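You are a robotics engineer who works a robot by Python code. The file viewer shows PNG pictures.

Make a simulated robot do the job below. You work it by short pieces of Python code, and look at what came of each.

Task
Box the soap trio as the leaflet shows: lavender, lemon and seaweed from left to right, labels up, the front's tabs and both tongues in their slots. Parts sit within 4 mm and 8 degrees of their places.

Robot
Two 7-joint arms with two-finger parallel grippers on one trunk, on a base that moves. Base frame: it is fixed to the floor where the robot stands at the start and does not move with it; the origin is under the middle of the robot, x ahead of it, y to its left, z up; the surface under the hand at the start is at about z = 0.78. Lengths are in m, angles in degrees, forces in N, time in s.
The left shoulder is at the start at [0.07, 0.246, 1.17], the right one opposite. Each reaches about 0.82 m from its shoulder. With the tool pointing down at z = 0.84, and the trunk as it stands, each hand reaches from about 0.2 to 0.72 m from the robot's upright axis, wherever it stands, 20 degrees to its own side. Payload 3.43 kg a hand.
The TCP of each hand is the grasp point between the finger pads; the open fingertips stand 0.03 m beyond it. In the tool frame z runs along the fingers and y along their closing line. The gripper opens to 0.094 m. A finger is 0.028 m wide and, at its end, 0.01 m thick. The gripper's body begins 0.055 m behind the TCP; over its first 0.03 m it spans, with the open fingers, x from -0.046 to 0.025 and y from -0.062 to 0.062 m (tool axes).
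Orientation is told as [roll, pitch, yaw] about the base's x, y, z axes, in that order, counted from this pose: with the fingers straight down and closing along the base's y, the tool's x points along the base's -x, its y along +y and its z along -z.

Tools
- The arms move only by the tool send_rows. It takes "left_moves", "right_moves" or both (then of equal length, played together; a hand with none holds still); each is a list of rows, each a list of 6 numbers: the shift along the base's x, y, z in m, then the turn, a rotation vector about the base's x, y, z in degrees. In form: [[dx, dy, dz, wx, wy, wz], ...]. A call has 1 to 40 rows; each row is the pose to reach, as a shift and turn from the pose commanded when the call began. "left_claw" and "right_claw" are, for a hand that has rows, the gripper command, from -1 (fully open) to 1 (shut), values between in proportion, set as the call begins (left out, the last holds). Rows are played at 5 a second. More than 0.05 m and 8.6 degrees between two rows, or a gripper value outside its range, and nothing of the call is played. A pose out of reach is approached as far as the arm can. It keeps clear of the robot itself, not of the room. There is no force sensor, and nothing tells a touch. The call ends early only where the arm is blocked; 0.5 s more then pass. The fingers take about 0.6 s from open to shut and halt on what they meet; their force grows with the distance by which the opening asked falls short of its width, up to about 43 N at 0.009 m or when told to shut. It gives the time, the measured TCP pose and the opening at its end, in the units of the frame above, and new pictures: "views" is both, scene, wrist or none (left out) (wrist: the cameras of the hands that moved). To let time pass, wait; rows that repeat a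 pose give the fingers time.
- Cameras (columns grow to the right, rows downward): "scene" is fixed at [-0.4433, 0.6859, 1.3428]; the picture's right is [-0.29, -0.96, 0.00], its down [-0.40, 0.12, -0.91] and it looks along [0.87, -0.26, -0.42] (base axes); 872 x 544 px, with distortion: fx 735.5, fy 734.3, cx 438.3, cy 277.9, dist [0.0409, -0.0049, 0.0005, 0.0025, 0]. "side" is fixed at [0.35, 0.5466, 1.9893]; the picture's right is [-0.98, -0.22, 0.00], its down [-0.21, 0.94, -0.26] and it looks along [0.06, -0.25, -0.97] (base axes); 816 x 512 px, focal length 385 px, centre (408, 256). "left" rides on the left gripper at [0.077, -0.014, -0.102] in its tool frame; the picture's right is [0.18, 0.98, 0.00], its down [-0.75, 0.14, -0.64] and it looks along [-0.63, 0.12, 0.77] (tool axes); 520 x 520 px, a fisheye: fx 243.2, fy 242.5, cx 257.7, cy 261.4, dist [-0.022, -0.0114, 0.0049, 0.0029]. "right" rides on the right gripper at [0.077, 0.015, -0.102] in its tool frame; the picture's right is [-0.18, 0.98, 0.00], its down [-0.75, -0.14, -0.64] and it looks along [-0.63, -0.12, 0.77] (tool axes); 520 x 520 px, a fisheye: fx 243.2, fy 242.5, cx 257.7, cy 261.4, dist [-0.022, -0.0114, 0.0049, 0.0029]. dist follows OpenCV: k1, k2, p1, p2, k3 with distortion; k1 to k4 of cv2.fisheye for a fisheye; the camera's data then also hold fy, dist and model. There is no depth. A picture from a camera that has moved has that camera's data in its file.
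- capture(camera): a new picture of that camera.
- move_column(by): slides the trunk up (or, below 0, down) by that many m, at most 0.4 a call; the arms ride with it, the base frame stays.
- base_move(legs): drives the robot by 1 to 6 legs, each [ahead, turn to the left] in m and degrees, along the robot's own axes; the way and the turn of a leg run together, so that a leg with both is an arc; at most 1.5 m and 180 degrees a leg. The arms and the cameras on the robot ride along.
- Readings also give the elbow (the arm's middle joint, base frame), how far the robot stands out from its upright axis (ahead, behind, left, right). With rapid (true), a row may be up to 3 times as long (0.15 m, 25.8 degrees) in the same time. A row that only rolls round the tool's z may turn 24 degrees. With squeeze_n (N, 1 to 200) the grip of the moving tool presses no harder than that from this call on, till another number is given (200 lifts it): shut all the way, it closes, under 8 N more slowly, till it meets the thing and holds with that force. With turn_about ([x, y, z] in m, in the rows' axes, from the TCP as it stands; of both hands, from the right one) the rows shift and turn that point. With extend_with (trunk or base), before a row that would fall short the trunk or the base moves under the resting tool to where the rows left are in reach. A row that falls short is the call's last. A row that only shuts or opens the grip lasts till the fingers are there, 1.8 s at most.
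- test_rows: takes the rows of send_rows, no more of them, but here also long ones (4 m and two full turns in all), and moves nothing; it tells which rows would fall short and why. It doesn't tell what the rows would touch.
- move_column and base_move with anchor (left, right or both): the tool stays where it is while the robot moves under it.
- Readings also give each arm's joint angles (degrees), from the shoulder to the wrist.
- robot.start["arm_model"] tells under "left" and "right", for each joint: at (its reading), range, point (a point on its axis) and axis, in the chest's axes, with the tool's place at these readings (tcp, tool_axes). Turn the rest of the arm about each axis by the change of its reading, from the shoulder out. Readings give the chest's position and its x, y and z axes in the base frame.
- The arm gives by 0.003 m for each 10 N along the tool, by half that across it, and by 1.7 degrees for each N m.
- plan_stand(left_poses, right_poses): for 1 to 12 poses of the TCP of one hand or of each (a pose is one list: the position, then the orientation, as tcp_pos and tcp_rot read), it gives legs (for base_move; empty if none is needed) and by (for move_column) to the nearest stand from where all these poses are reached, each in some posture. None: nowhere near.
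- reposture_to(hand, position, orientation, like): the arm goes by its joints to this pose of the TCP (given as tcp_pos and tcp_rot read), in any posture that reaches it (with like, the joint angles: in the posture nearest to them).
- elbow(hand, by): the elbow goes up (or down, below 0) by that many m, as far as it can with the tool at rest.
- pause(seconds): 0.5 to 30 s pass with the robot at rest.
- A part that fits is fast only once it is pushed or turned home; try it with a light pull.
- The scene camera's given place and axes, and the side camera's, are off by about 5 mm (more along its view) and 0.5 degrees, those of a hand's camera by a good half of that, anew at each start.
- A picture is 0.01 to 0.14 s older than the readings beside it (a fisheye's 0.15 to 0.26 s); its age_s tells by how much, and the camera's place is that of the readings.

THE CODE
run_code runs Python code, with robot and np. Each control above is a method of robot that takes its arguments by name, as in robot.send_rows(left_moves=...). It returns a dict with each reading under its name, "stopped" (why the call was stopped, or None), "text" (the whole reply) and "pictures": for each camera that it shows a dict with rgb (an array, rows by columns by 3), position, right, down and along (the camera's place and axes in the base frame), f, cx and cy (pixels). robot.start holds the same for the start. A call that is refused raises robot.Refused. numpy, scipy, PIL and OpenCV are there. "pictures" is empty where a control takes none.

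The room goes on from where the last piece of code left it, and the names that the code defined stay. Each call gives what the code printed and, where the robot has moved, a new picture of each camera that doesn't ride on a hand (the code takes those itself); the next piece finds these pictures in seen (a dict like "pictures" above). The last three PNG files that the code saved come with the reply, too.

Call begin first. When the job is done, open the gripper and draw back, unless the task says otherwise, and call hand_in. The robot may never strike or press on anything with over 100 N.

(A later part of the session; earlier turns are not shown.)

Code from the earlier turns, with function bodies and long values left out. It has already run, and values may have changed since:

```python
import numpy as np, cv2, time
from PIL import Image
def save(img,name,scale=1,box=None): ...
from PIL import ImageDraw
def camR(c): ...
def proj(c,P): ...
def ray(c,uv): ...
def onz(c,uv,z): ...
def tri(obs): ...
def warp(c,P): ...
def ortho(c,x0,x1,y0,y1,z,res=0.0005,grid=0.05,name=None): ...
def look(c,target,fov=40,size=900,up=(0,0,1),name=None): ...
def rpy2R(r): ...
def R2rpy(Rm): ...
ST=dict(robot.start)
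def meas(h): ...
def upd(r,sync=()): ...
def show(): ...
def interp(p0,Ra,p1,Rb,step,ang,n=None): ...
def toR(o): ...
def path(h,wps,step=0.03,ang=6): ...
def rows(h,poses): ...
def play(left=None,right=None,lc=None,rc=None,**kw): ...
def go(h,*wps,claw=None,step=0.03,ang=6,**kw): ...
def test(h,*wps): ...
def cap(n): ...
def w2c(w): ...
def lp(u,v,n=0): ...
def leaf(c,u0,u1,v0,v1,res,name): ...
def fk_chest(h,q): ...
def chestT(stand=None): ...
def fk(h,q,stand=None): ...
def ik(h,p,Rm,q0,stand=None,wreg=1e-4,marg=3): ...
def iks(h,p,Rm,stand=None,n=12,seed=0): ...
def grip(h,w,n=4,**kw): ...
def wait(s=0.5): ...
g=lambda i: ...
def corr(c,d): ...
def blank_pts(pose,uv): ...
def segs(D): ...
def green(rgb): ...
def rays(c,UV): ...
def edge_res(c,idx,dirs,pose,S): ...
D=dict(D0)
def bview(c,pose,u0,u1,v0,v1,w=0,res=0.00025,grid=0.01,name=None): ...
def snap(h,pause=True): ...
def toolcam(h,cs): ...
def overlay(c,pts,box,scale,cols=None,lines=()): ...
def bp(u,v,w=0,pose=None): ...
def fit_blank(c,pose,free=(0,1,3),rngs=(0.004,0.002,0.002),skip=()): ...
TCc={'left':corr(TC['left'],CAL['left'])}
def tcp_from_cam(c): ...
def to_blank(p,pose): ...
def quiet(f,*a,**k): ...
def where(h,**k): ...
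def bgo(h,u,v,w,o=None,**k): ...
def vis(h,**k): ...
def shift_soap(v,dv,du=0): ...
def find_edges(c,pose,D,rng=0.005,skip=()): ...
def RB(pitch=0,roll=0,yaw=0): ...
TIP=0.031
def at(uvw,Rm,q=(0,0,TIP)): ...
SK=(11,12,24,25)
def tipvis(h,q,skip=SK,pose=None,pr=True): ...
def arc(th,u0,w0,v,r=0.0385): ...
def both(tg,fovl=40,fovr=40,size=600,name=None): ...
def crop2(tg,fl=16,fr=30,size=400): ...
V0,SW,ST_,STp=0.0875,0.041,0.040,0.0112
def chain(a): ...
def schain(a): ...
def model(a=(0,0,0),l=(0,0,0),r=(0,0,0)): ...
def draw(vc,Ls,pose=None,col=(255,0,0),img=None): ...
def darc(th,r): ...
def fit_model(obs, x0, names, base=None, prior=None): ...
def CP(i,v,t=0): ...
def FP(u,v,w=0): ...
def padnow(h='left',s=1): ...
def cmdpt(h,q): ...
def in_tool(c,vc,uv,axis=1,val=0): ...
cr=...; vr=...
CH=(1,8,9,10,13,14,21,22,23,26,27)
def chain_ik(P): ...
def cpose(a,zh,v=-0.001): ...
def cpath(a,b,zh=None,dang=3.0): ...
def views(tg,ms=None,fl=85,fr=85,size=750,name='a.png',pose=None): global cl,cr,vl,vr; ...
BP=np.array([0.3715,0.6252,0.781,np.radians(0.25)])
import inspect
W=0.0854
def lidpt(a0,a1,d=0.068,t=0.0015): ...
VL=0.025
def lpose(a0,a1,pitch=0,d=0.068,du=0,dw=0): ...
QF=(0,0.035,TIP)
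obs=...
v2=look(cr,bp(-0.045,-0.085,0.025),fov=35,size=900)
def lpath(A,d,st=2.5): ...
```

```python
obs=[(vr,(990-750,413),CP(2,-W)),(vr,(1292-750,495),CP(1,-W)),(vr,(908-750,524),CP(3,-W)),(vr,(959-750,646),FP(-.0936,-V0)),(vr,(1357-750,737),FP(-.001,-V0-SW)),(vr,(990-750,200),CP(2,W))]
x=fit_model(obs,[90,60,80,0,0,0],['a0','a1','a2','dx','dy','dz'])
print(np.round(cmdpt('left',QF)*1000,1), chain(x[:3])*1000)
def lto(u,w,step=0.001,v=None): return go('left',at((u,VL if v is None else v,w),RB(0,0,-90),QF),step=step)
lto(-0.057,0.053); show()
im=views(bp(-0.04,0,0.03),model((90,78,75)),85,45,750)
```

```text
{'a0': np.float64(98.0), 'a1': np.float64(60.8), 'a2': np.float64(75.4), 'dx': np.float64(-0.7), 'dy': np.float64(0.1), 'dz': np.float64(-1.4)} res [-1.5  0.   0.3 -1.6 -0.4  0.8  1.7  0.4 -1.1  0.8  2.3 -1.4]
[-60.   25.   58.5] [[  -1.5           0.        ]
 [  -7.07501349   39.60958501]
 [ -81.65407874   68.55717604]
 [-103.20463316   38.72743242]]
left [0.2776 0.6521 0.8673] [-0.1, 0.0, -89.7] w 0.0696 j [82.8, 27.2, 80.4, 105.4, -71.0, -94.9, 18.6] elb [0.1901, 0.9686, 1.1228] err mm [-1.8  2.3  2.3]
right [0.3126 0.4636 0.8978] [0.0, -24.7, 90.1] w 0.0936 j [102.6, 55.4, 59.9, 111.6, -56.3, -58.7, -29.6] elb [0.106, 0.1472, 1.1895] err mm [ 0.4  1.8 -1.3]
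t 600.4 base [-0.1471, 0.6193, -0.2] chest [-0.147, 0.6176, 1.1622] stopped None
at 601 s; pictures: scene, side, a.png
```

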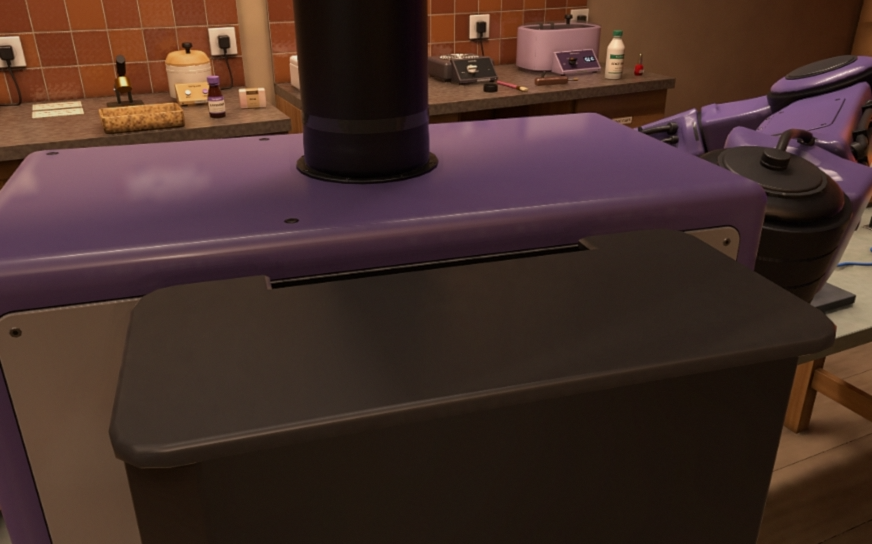

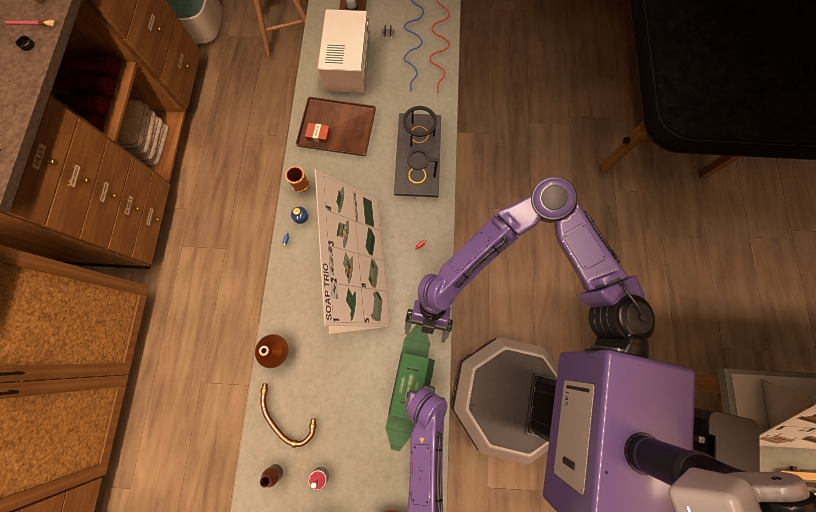

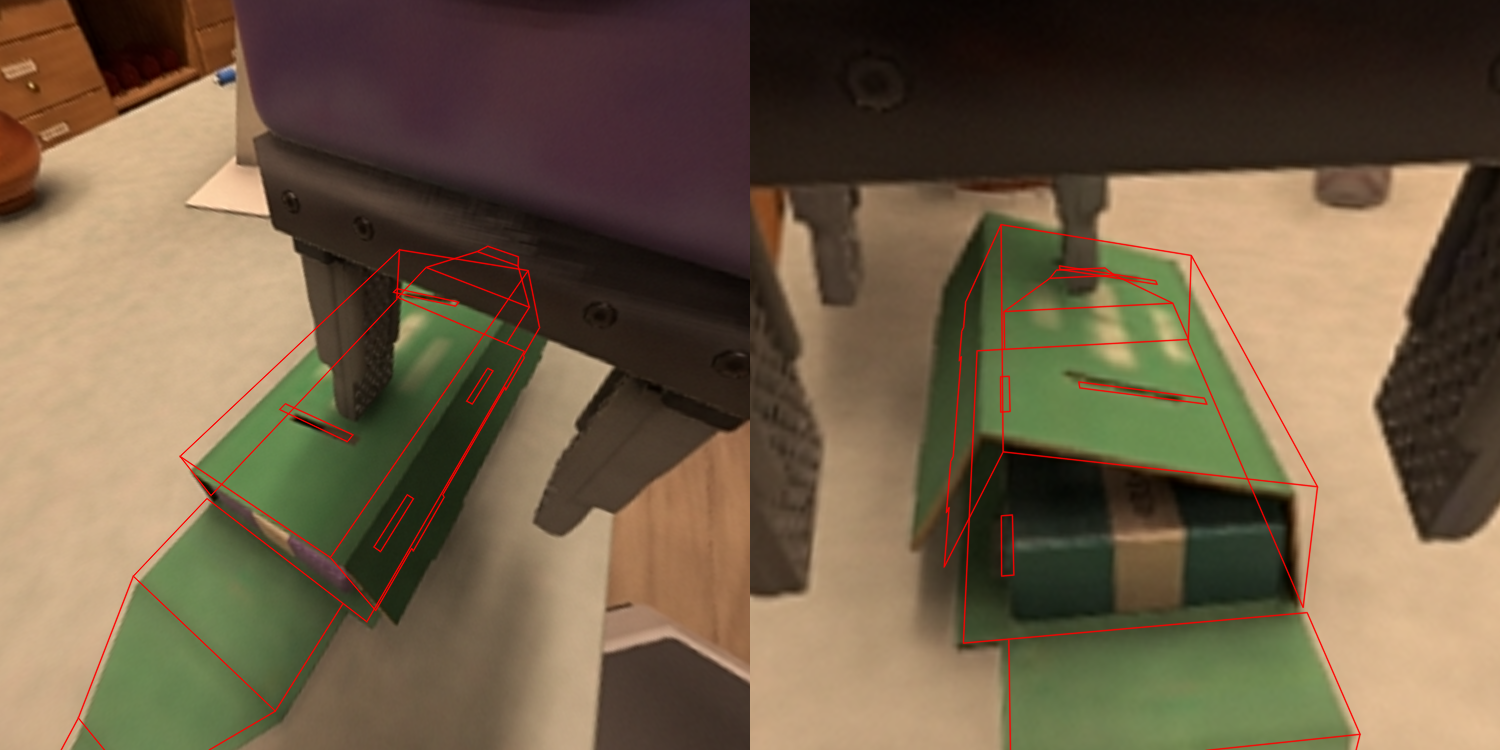

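```python
lto(-0.060,0.047); lto(-0.056,0.045); show()
im=views(bp(-0.04,0,0.03),model((90,85,75)),85,45,750)
```

```text
left [0.2786 0.6524 0.8596] [-0.1, 0.0, -89.9] w 0.0695 j [82.1, 26.8, 79.7, 104.6, -72.2, -93.9, 18.0] elb [0.1936, 0.9684, 1.1212] err mm [-1.8  2.6  2.6]
right [0.3126 0.4638 0.8978] [0.0, -24.6, 90.1] w 0.0936 j [102.6, 55.4, 59.9, 111.6, -56.3, -58.7, -29.6] elb [0.106, 0.1472, 1.1895] err mm [ 0.4  2.  -1.3]
t 603.8 base [-0.1471, 0.6193, -0.2] chest [-0.147, 0.6177, 1.1622] stopped None
at 604 s; pictures: scene, side, a.png
```

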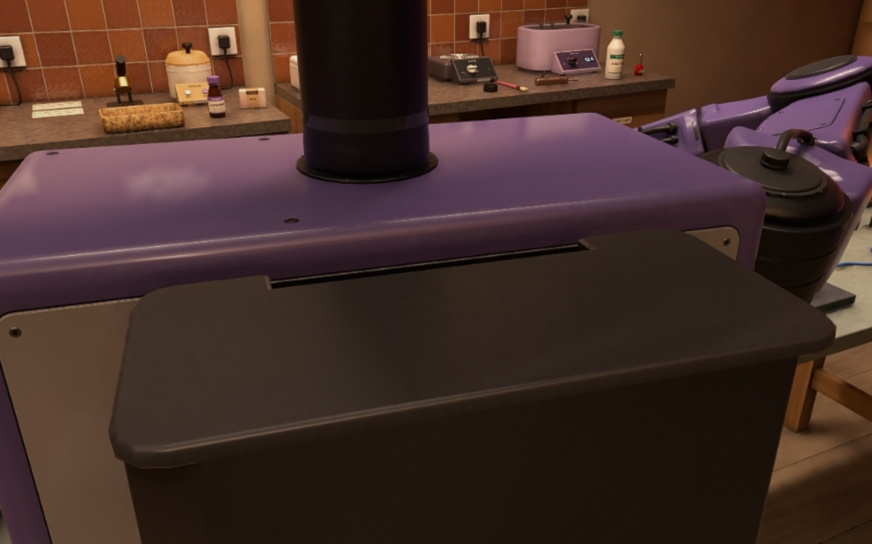

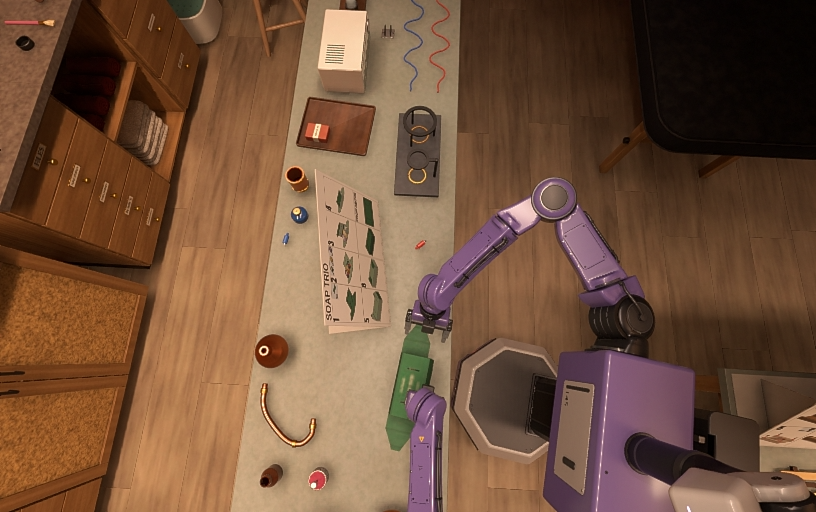

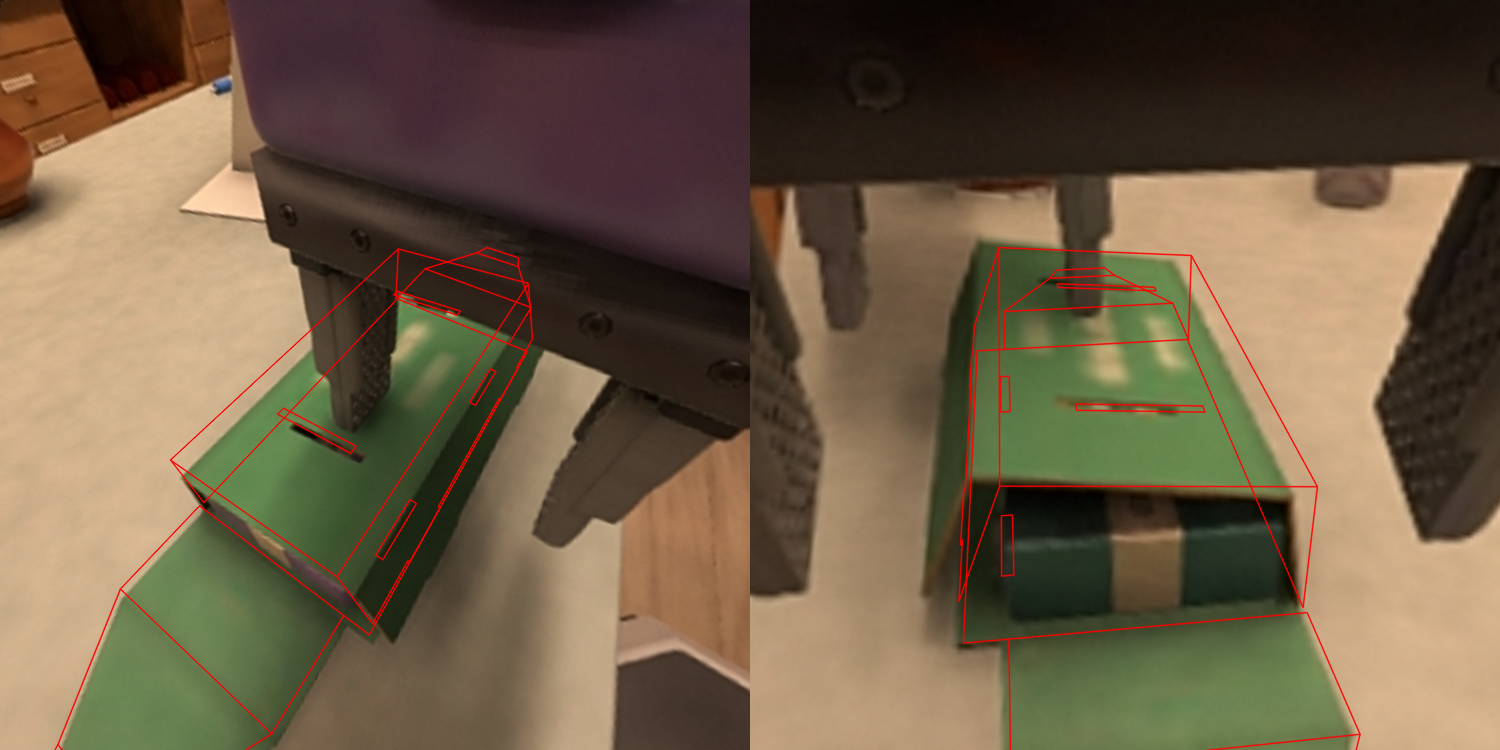

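```python
QN=(0.0135,0.047,TIP); VR=-0.045
def rpose(uc,p,w=0.005,v=None,op=0.094):
    return at((uc+0.008*np.tan(np.radians(p)),VR if v is None else v,w),RB(-p,30,90),(0.0135,op/2,TIP))
wr=[rpose(-0.118,32,0.05,-0.11),rpose(-0.118,32,0.04),rpose(-0.116,32,0.007)]
print(test('right',*wr,rpose(-0.089,32),rpose(-0.089,0),rpose(-0.084,0)))
go('right',*wr[:2]); show()
im=views(bp(-0.06,-0.03,0.02),model((98,73,75)),85,75,750)
```

```text
every row is in reach
left [0.2789 0.6521 0.8595] [-0.1, -0.1, -89.8] w 0.0696 j [81.0, 26.8, 80.7, 104.5, -72.6, -94.8, 18.3] elb [0.1893, 0.9677, 1.1155] err mm [-1.5  2.3  2.5]
right [0.2827 0.5799 0.8723] [-35.9, -24.9, 107.2] w 0.0936 j [85.1, 47.4, 65.9, 127.4, -136.5, -47.4, 20.5] elb [0.137, 0.1744, 1.1367] err mm [ 1.9  3.9 -2.1]
t 606.6 base [-0.1471, 0.6193, -0.2] chest [-0.146, 0.6183, 1.1644] stopped None
at 607 s; pictures: scene, side, a.png
```

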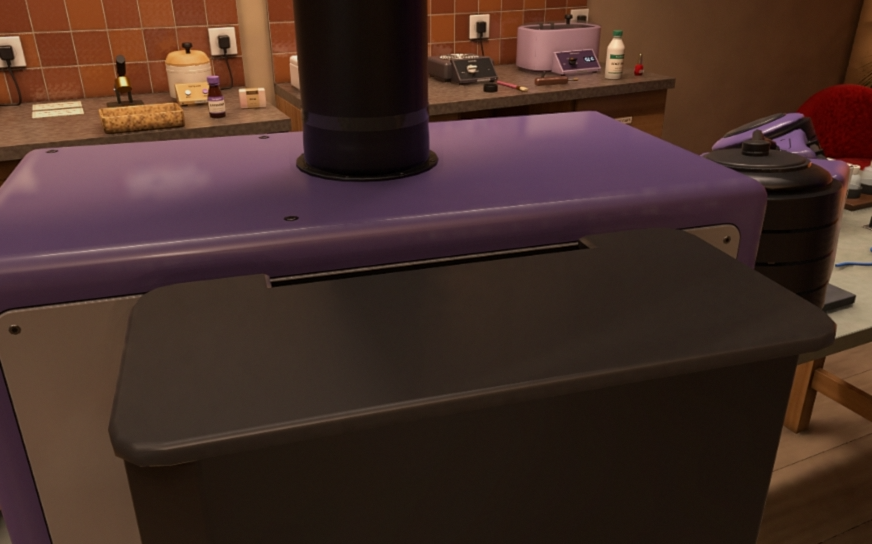

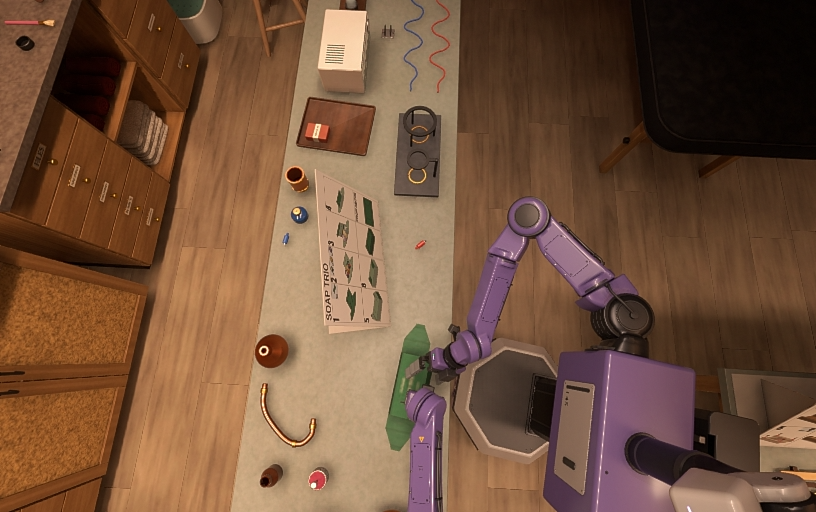

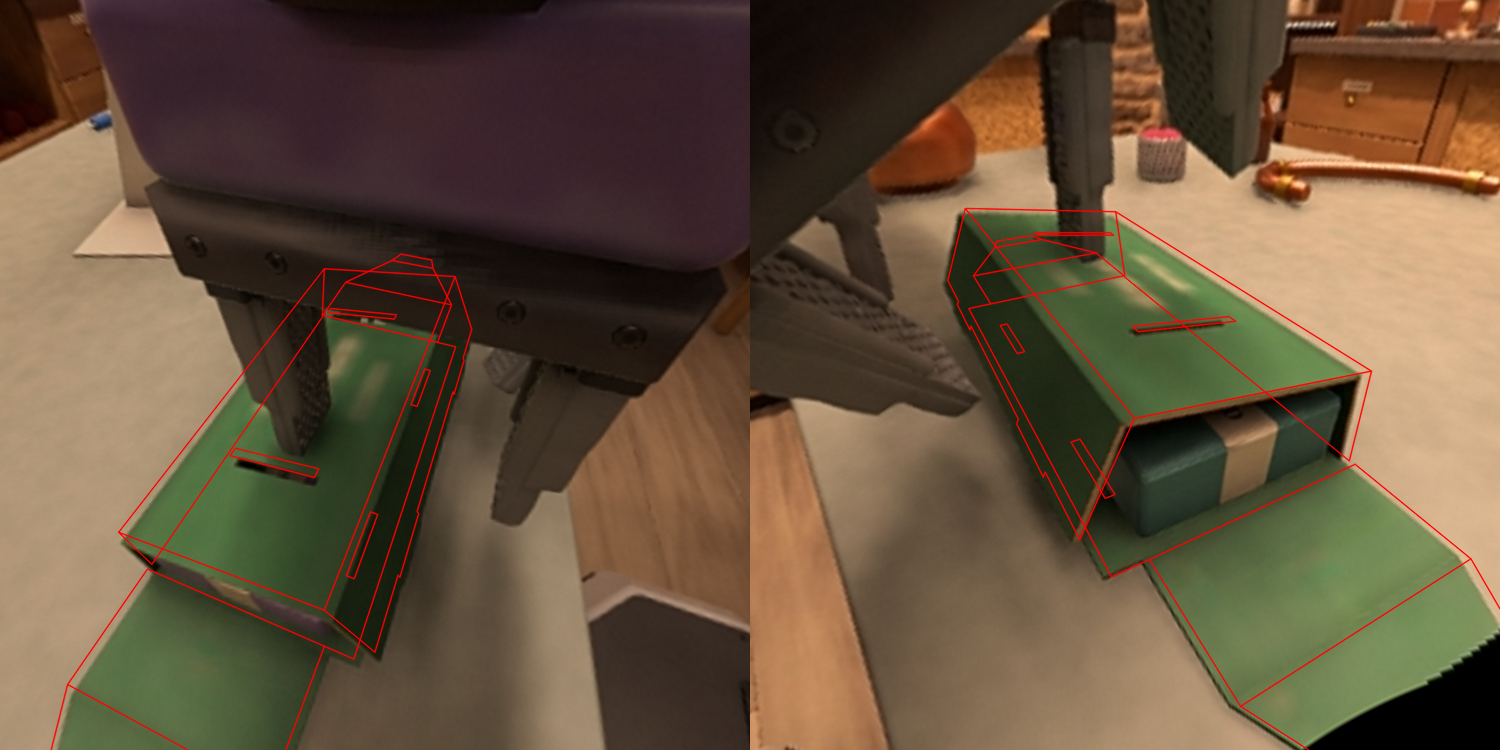

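```python
go('right',wr[2],step=0.01)
go('right',rpose(-0.096,32,0.005),step=0.003); show()
im=views(bp(-0.06,-0.03,0.02),None,85,75,750)
```

```text
left [0.279 0.652 0.86 ] [0.1, 0.0, -89.8] w 0.0696 j [81.1, 26.8, 80.7, 104.5, -72.7, -94.8, 18.3] elb [0.1893, 0.9677, 1.1155] err mm [-1.4  2.2  3. ]
right [0.3041 0.578  0.839 ] [-35.9, -24.9, 107.3] w 0.0939 j [81.9, 44.6, 64.7, 120.2, -140.8, -42.0, 19.3] elb [0.1444, 0.1879, 1.121] err mm [ 1.3  1.9 -0.4]
t 610.2 base [-0.1471, 0.6193, -0.2] chest [-0.1464, 0.618, 1.1644] stopped None
at 611 s; pictures: scene, side, a.png
```

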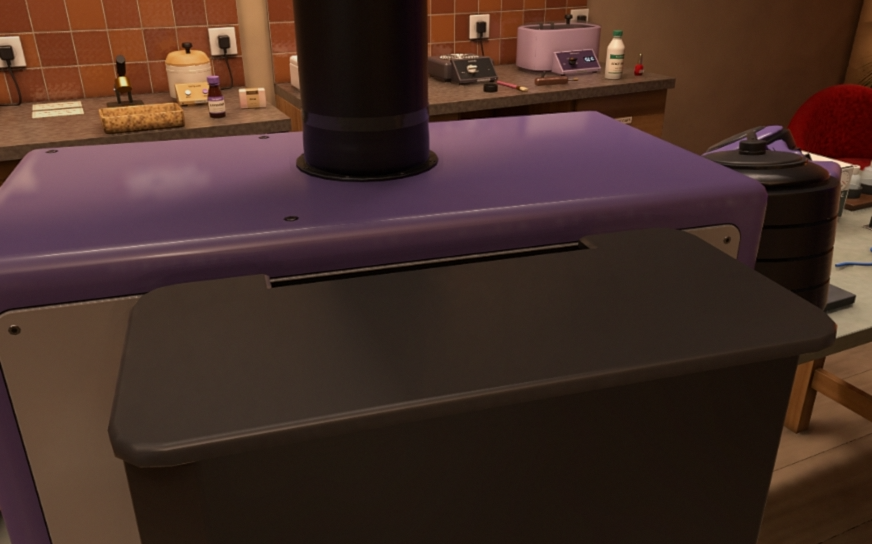

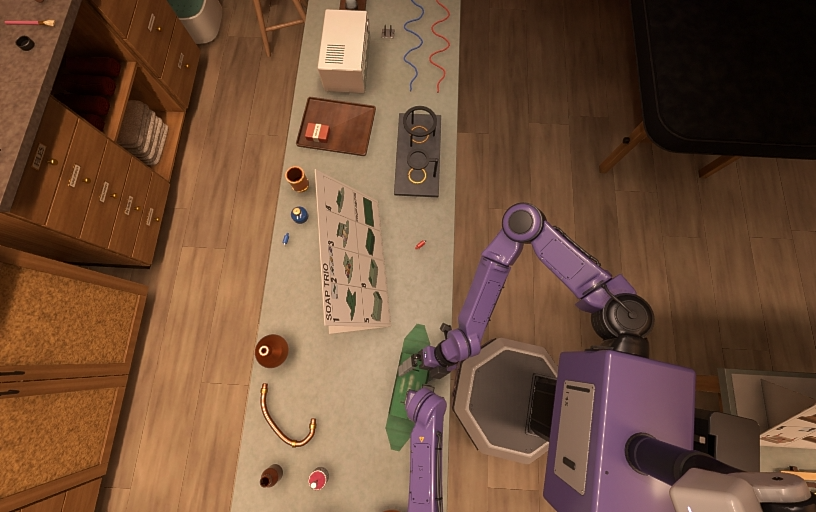

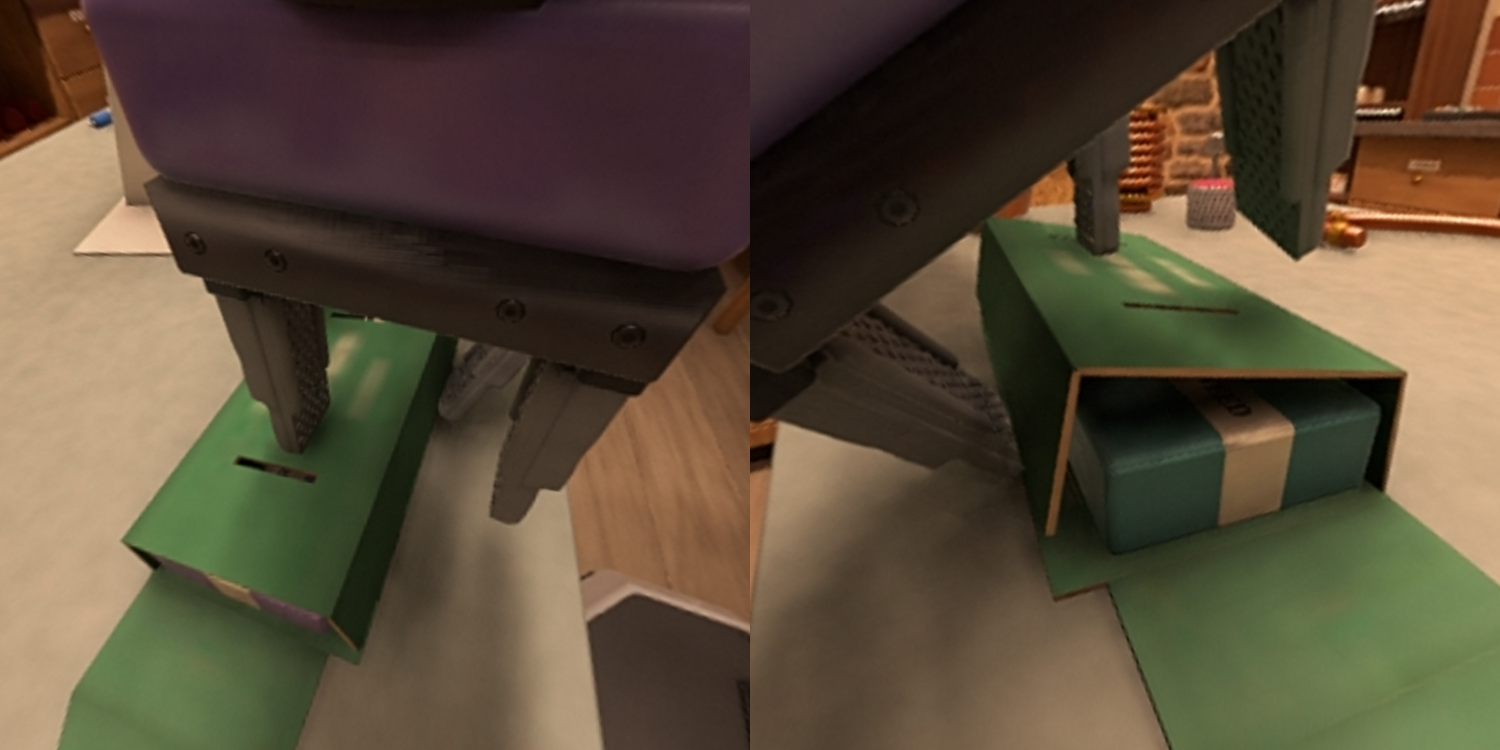

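```python
go('right',rpose(-0.091,32,0.005),step=0.002)
play(right=[rpose(-0.091,p,0.005) for p in np.arange(30,11,-2.)]); show()
im=views(bp(-0.05,-0.04,0.02),None,85,80,750)
```

```text
left [0.2805 0.6518 0.8577] [-0.1, 0.0, -89.8] w 0.0696 j [81.0, 26.8, 80.7, 104.4, -72.7, -94.8, 18.2] elb [0.1907, 0.9683, 1.1157] err mm [0.1 2.  0.7]
right [0.3214 0.5787 0.8277] [-14.1, -29.0, 97.1] w 0.0938 j [95.3, 35.0, 54.5, 107.2, -91.4, -29.9, -11.0] elb [0.1736, 0.2256, 1.1707] err mm [-0.   2.5 -0.9]
t 614.0 base [-0.1471, 0.6193, -0.2] chest [-0.1461, 0.6179, 1.1644] stopped None
at 614 s; pictures: scene, side, a.png
```

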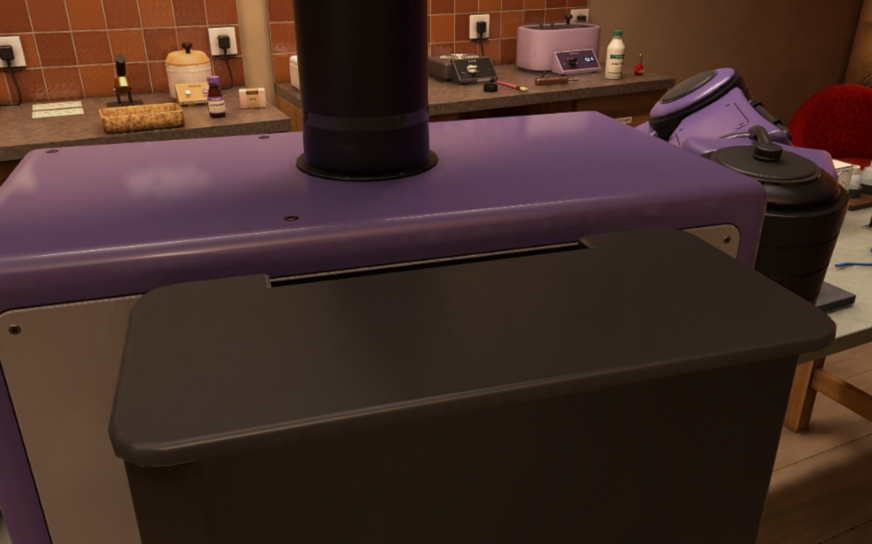

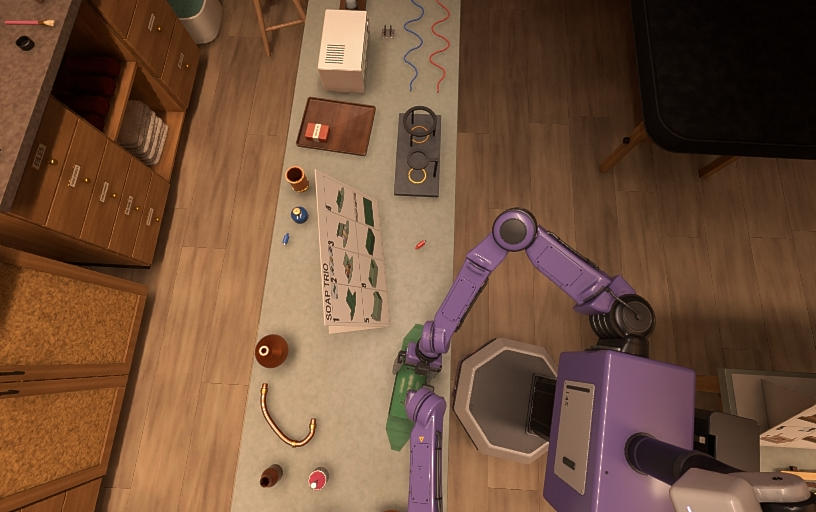

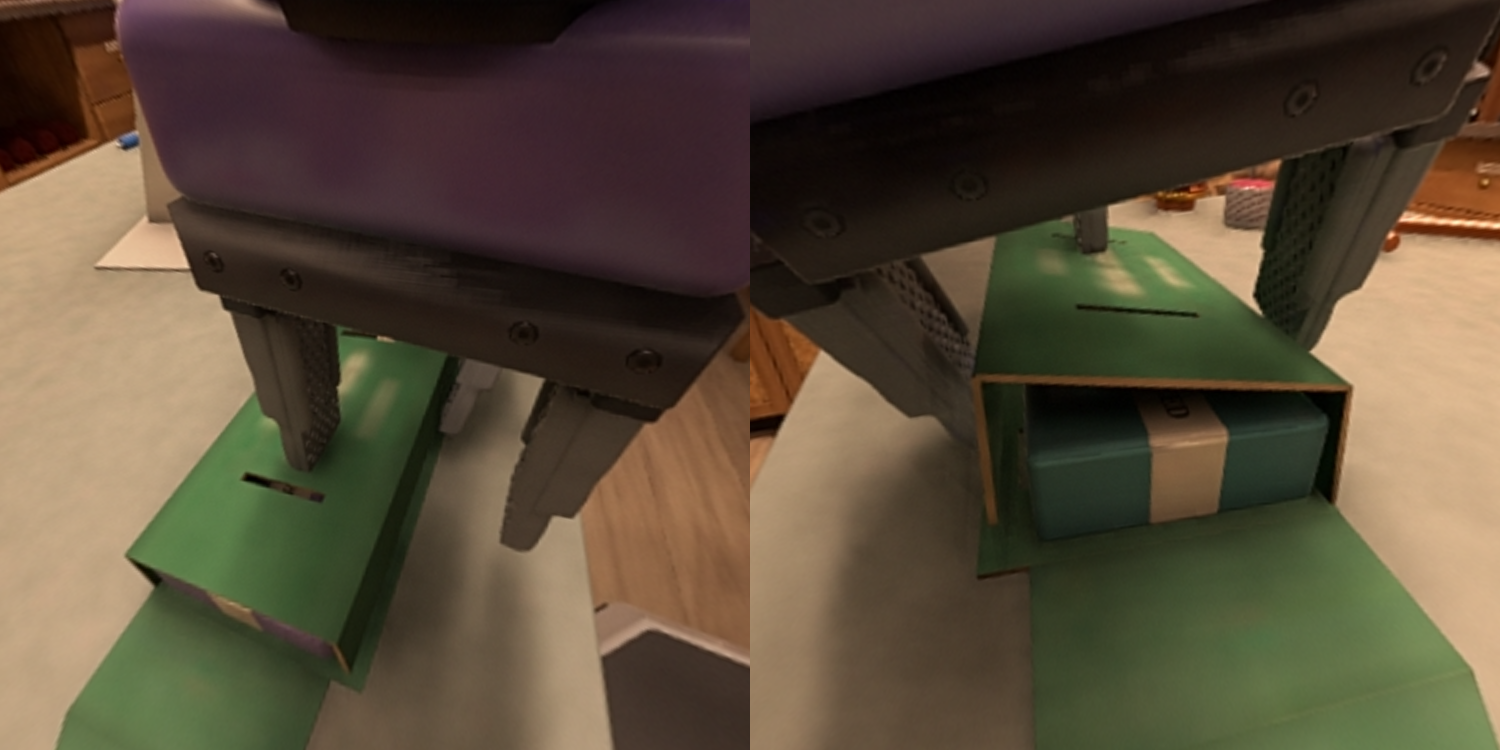

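```python
play(right=[rpose(-0.091,p,0.005) for p in np.arange(10,-1,-2.)]); show()
def prof(c,pose,v,u0=-0.105,u1=0.012,w0=-0.012,w1=0.062,res=0.0001,flip=False):
    us=np.arange(u0,u1,res); ws=np.arange(w1,w0,-res); Wg,U=np.meshgrid(ws,us,indexing='ij')
    im=Image.fromarray(warp(c,blank_pts(pose,np.stack([U,U*0+v,Wg],-1)))); d=ImageDraw.Draw(im,'RGBA')
    for g in np.arange(np.ceil(u0/.01)*.01,u1,.01):
        x=(g-u0)/res; d.line([(x,0),(x,im.height)],fill=(255,255,255,50)); d.text((x+2,2),'%d'%round(g*1000),fill=(255,255,0,255))
    for g in np.arange(np.ceil(w0/.01)*.01,w1,.01):
        y=(w1-g)/res; d.line([(0,y),(im.width,y)],fill=(255,255,255,50)); d.text((2,y),'%d'%round(g*1000),fill=(255,255,0,255))
    return np.array(im)
SKR=tuple(i for i in range(28) if i not in (15,16,17,18,19,20))
SKLf=tuple(i for i in range(28) if i not in (2,3,4,5,6,7))
cr=snap('right'); pr_=fit_blank(cr,BP+[-0.001,0.001,-0.0015,0],free=(0,1,2,3),skip=SKR)
save(prof(cr,pr_,-W),'a.png')
vr=look(cr,bp(-0.04,-0.09,0.01),fov=90,size=900); save(draw(vr,model((98,75,97)),pose=pr_),'b.png')
```

```text
left [0.2805 0.6518 0.8578] [-0.1, 0.0, -89.8] w 0.0696 j [81.0, 26.8, 80.7, 104.4, -72.7, -94.8, 18.2] elb [0.1907, 0.9683, 1.1157] err mm [0.1 2.  0.8]
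right [0.3282 0.5776 0.8192] [-0.2, -30.0, 90.2] w 0.0939 j [90.1, 33.5, 60.3, 97.4, -61.9, -40.6, -30.0] elb [0.1791, 0.2321, 1.1509] err mm [ 0.5  1.4 -0.4]
t 616.2 base [-0.1471, 0.6193, -0.2] chest [-0.1463, 0.6179, 1.1644] stopped None
blank fit n 22 rms 0.25 [0.3683 0.627  0.7809] 1.81
at 617 s; pictures: scene, side, a.png, b.png
```

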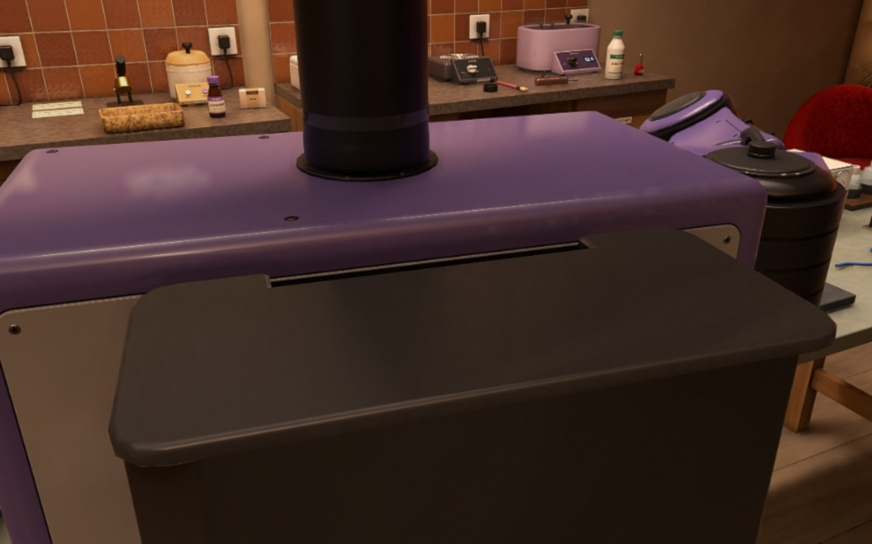

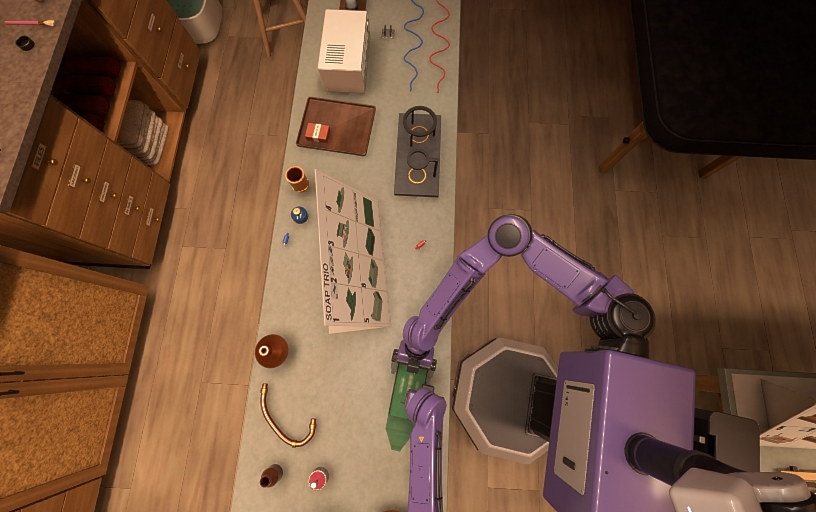

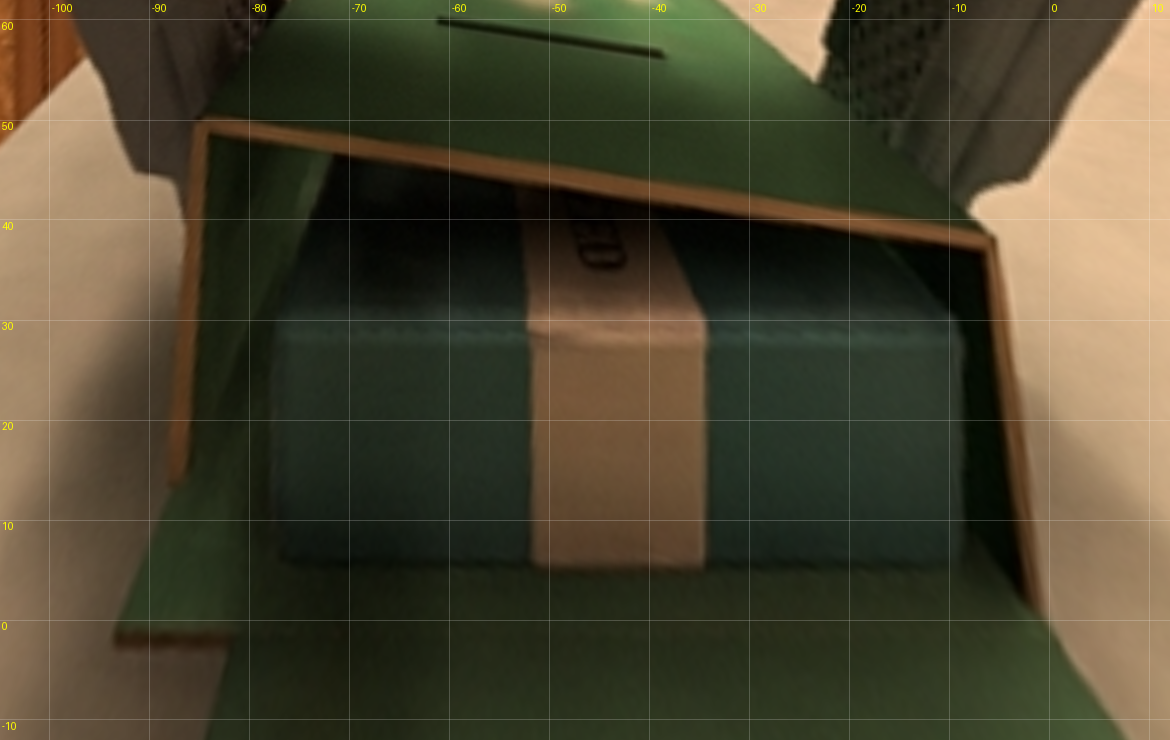

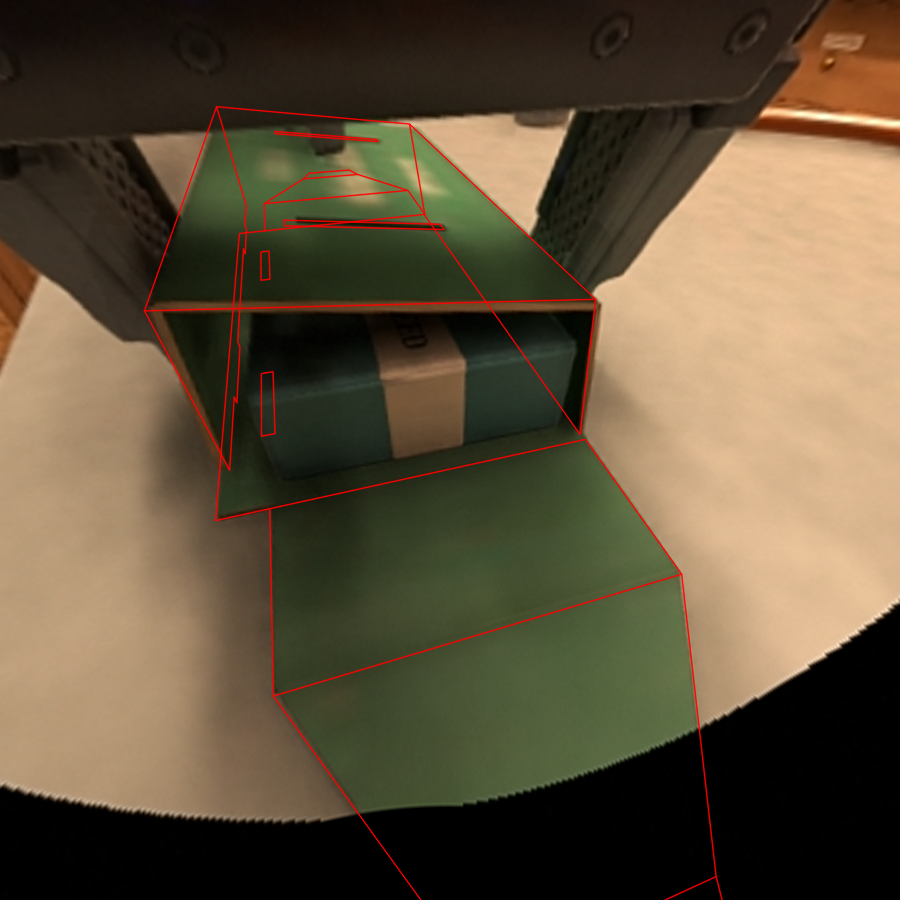

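```python
t=TCc['left']; Rm=toR([0.1,-20.3,-89.6]); pc=np.array([0.3677,0.7756,0.9404])+Rm@t['position']
a=bp(-0.02,0.03,0.04)-pc; a/=np.linalg.norm(a); r_=np.cross(a,[0,0,1]); r_/=np.linalg.norm(r_)
vc=dict(position=pc,right=r_,down=np.cross(a,r_),along=a,f=500/np.tan(np.radians(32.5)),cx=500,cy=500)
pz0=np.array([0.3696,0.6283,0.7824,np.radians(0.48)])
for nm,uv,ww in [('lav near top',(464,632),.0275),('',(677,630),.0275),('lav/lem',(468,525),.0275),('',(655,524),.0275),('lem/sea',(472,442),.0275),('',(637,441),.0275),('sea far',(470,379),.0275),('',(622,378),.0275),('lav bottom',(464,678),0),('',(671,677),0)]:
    print(nm,np.round(to_blank(onz(vc,uv,pz0[2]+ww),pz0)*1000,1))
print('cam',np.round(to_blank(cr['position'],pr_)*1000,1))
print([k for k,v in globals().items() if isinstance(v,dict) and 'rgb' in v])
```

```text
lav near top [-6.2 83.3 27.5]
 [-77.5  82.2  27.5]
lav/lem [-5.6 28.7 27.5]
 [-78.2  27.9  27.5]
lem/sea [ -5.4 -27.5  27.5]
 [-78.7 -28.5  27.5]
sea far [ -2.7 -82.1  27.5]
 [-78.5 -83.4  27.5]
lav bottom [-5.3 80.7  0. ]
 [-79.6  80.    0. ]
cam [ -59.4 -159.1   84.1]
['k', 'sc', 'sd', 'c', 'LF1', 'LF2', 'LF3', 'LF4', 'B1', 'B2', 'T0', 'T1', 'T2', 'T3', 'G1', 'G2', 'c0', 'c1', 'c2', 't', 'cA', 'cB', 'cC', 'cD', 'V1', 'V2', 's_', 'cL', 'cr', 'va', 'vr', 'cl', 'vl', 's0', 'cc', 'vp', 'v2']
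at 617 s; pictures: none, as the robot has not moved
```

```python
grip('right',0.087,n=4,squeeze_n=10); print(ST['right_width'])
grip('right',0.083,n=4,squeeze_n=10); show()
cr=snap('right'); pr_=fit_blank(cr,pr_,free=(0,1,2,3),skip=SKR)
save(prof(cr,pr_,-W),'a.png')
cl=snap('left',False); pl_=fit_blank(cl,BP+[-0.001,0.002,0,0],free=(0,1,2,3),skip=SKLf)
vl=look(cl,bp(-0.05,0.05,0.02),fov=70,size=800); save(draw(vl,model((91,81,98)),pose=pl_),'b.png')
```

```text
0.0877
left [0.2805 0.6518 0.8578] [-0.1, 0.0, -89.8] w 0.0696 j [81.0, 26.8, 80.7, 104.4, -72.7, -94.8, 18.2] elb [0.1907, 0.9683, 1.1157] err mm [0.1 2.  0.8]
right [0.328  0.5776 0.8191] [-0.6, -30.0, 90.2] w 0.0868 j [90.4, 33.5, 59.9, 97.7, -62.6, -40.1, -29.6] elb [0.1754, 0.2326, 1.1515] err mm [ 0.3  1.4 -0.5]
t 619.6 base [-0.147, 0.6193, -0.2] chest [-0.1462, 0.6179, 1.1644] stopped None
blank fit n 23 rms 0.41 [0.3686 0.6275 0.78  ] 1.01
blank fit n 34 rms 0.09 [0.3665 0.6279 0.7809] 1.46
at 620 s; pictures: scene, side, a.png, b.png
```

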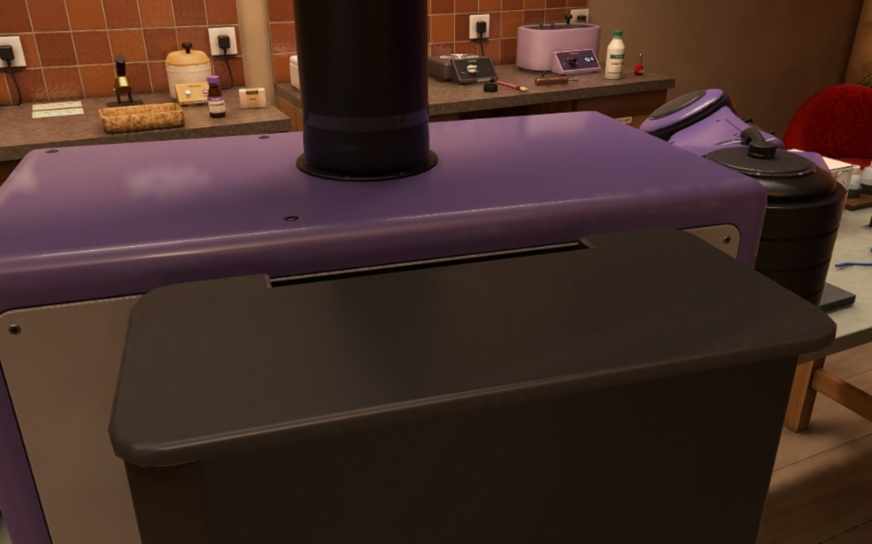

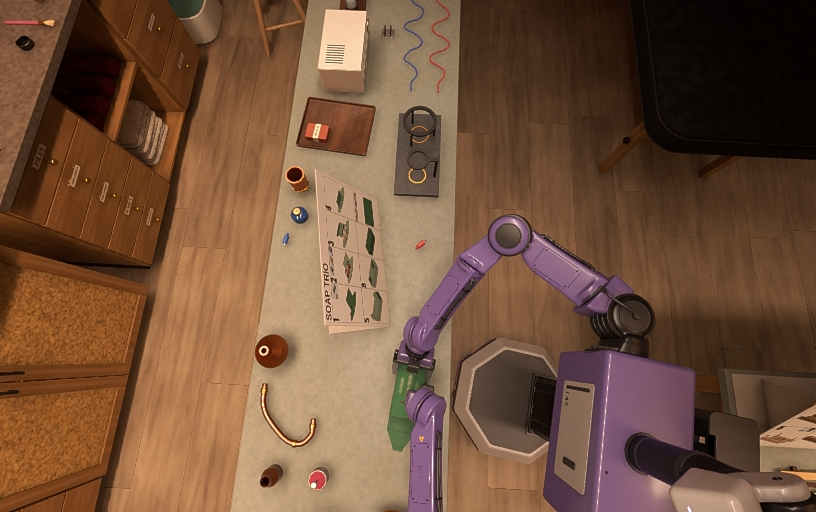

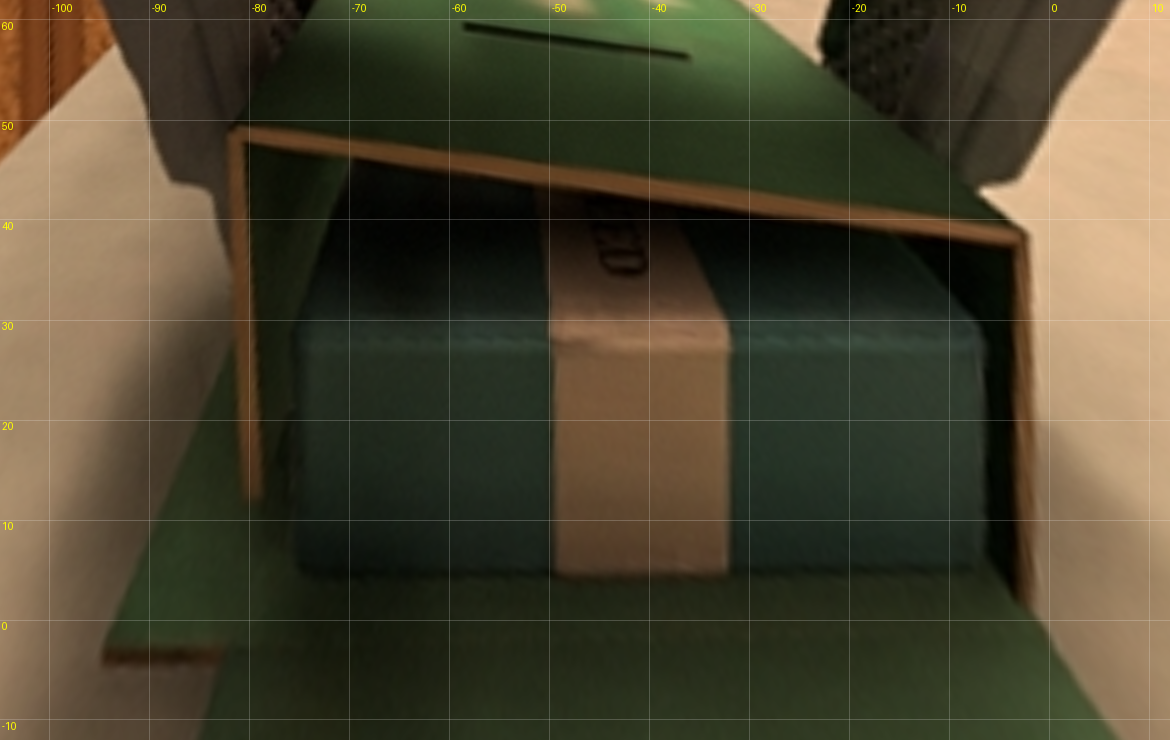

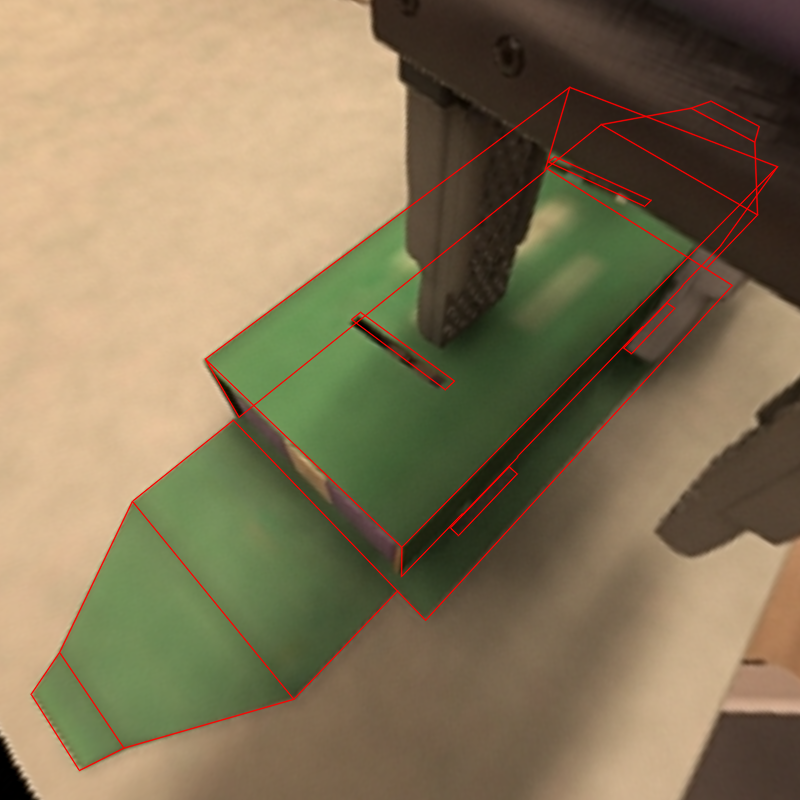

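```python
p,Rm=tcp_from_cam(cr)
vr=look(cr,bp(-0.04,-0.06,0.03),fov=95,size=1100)
Ls=[]
for s in (1,-1):
    Q=np.array([[x,s*ST['right_width']/2,z] for x,z in [(.0135,TIP),(-.0135,TIP),(-.0135,-.05),(.0135,-.05),(.0135,TIP)]])
    L=np.array([to_blank(p+Rm@q,pr_) for q in Q]); print(np.round(L*1000,1)); Ls.append(L)
save(draw(vr,Ls,pose=pr_),'a.png')
vl=look(cl,bp(-0.085,-0.03,0.02),fov=30,size=800); save(draw(vl,Ls,pose=pl_),'b.png')
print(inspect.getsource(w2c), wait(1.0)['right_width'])
```

```text
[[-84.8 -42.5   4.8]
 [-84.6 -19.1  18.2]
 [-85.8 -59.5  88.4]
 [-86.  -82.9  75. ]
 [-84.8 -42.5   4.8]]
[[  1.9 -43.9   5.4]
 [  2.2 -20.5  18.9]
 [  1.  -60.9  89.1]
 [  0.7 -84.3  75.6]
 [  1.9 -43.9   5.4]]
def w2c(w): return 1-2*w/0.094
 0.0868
at 621 s; pictures: scene, side, a.png, b.png
```

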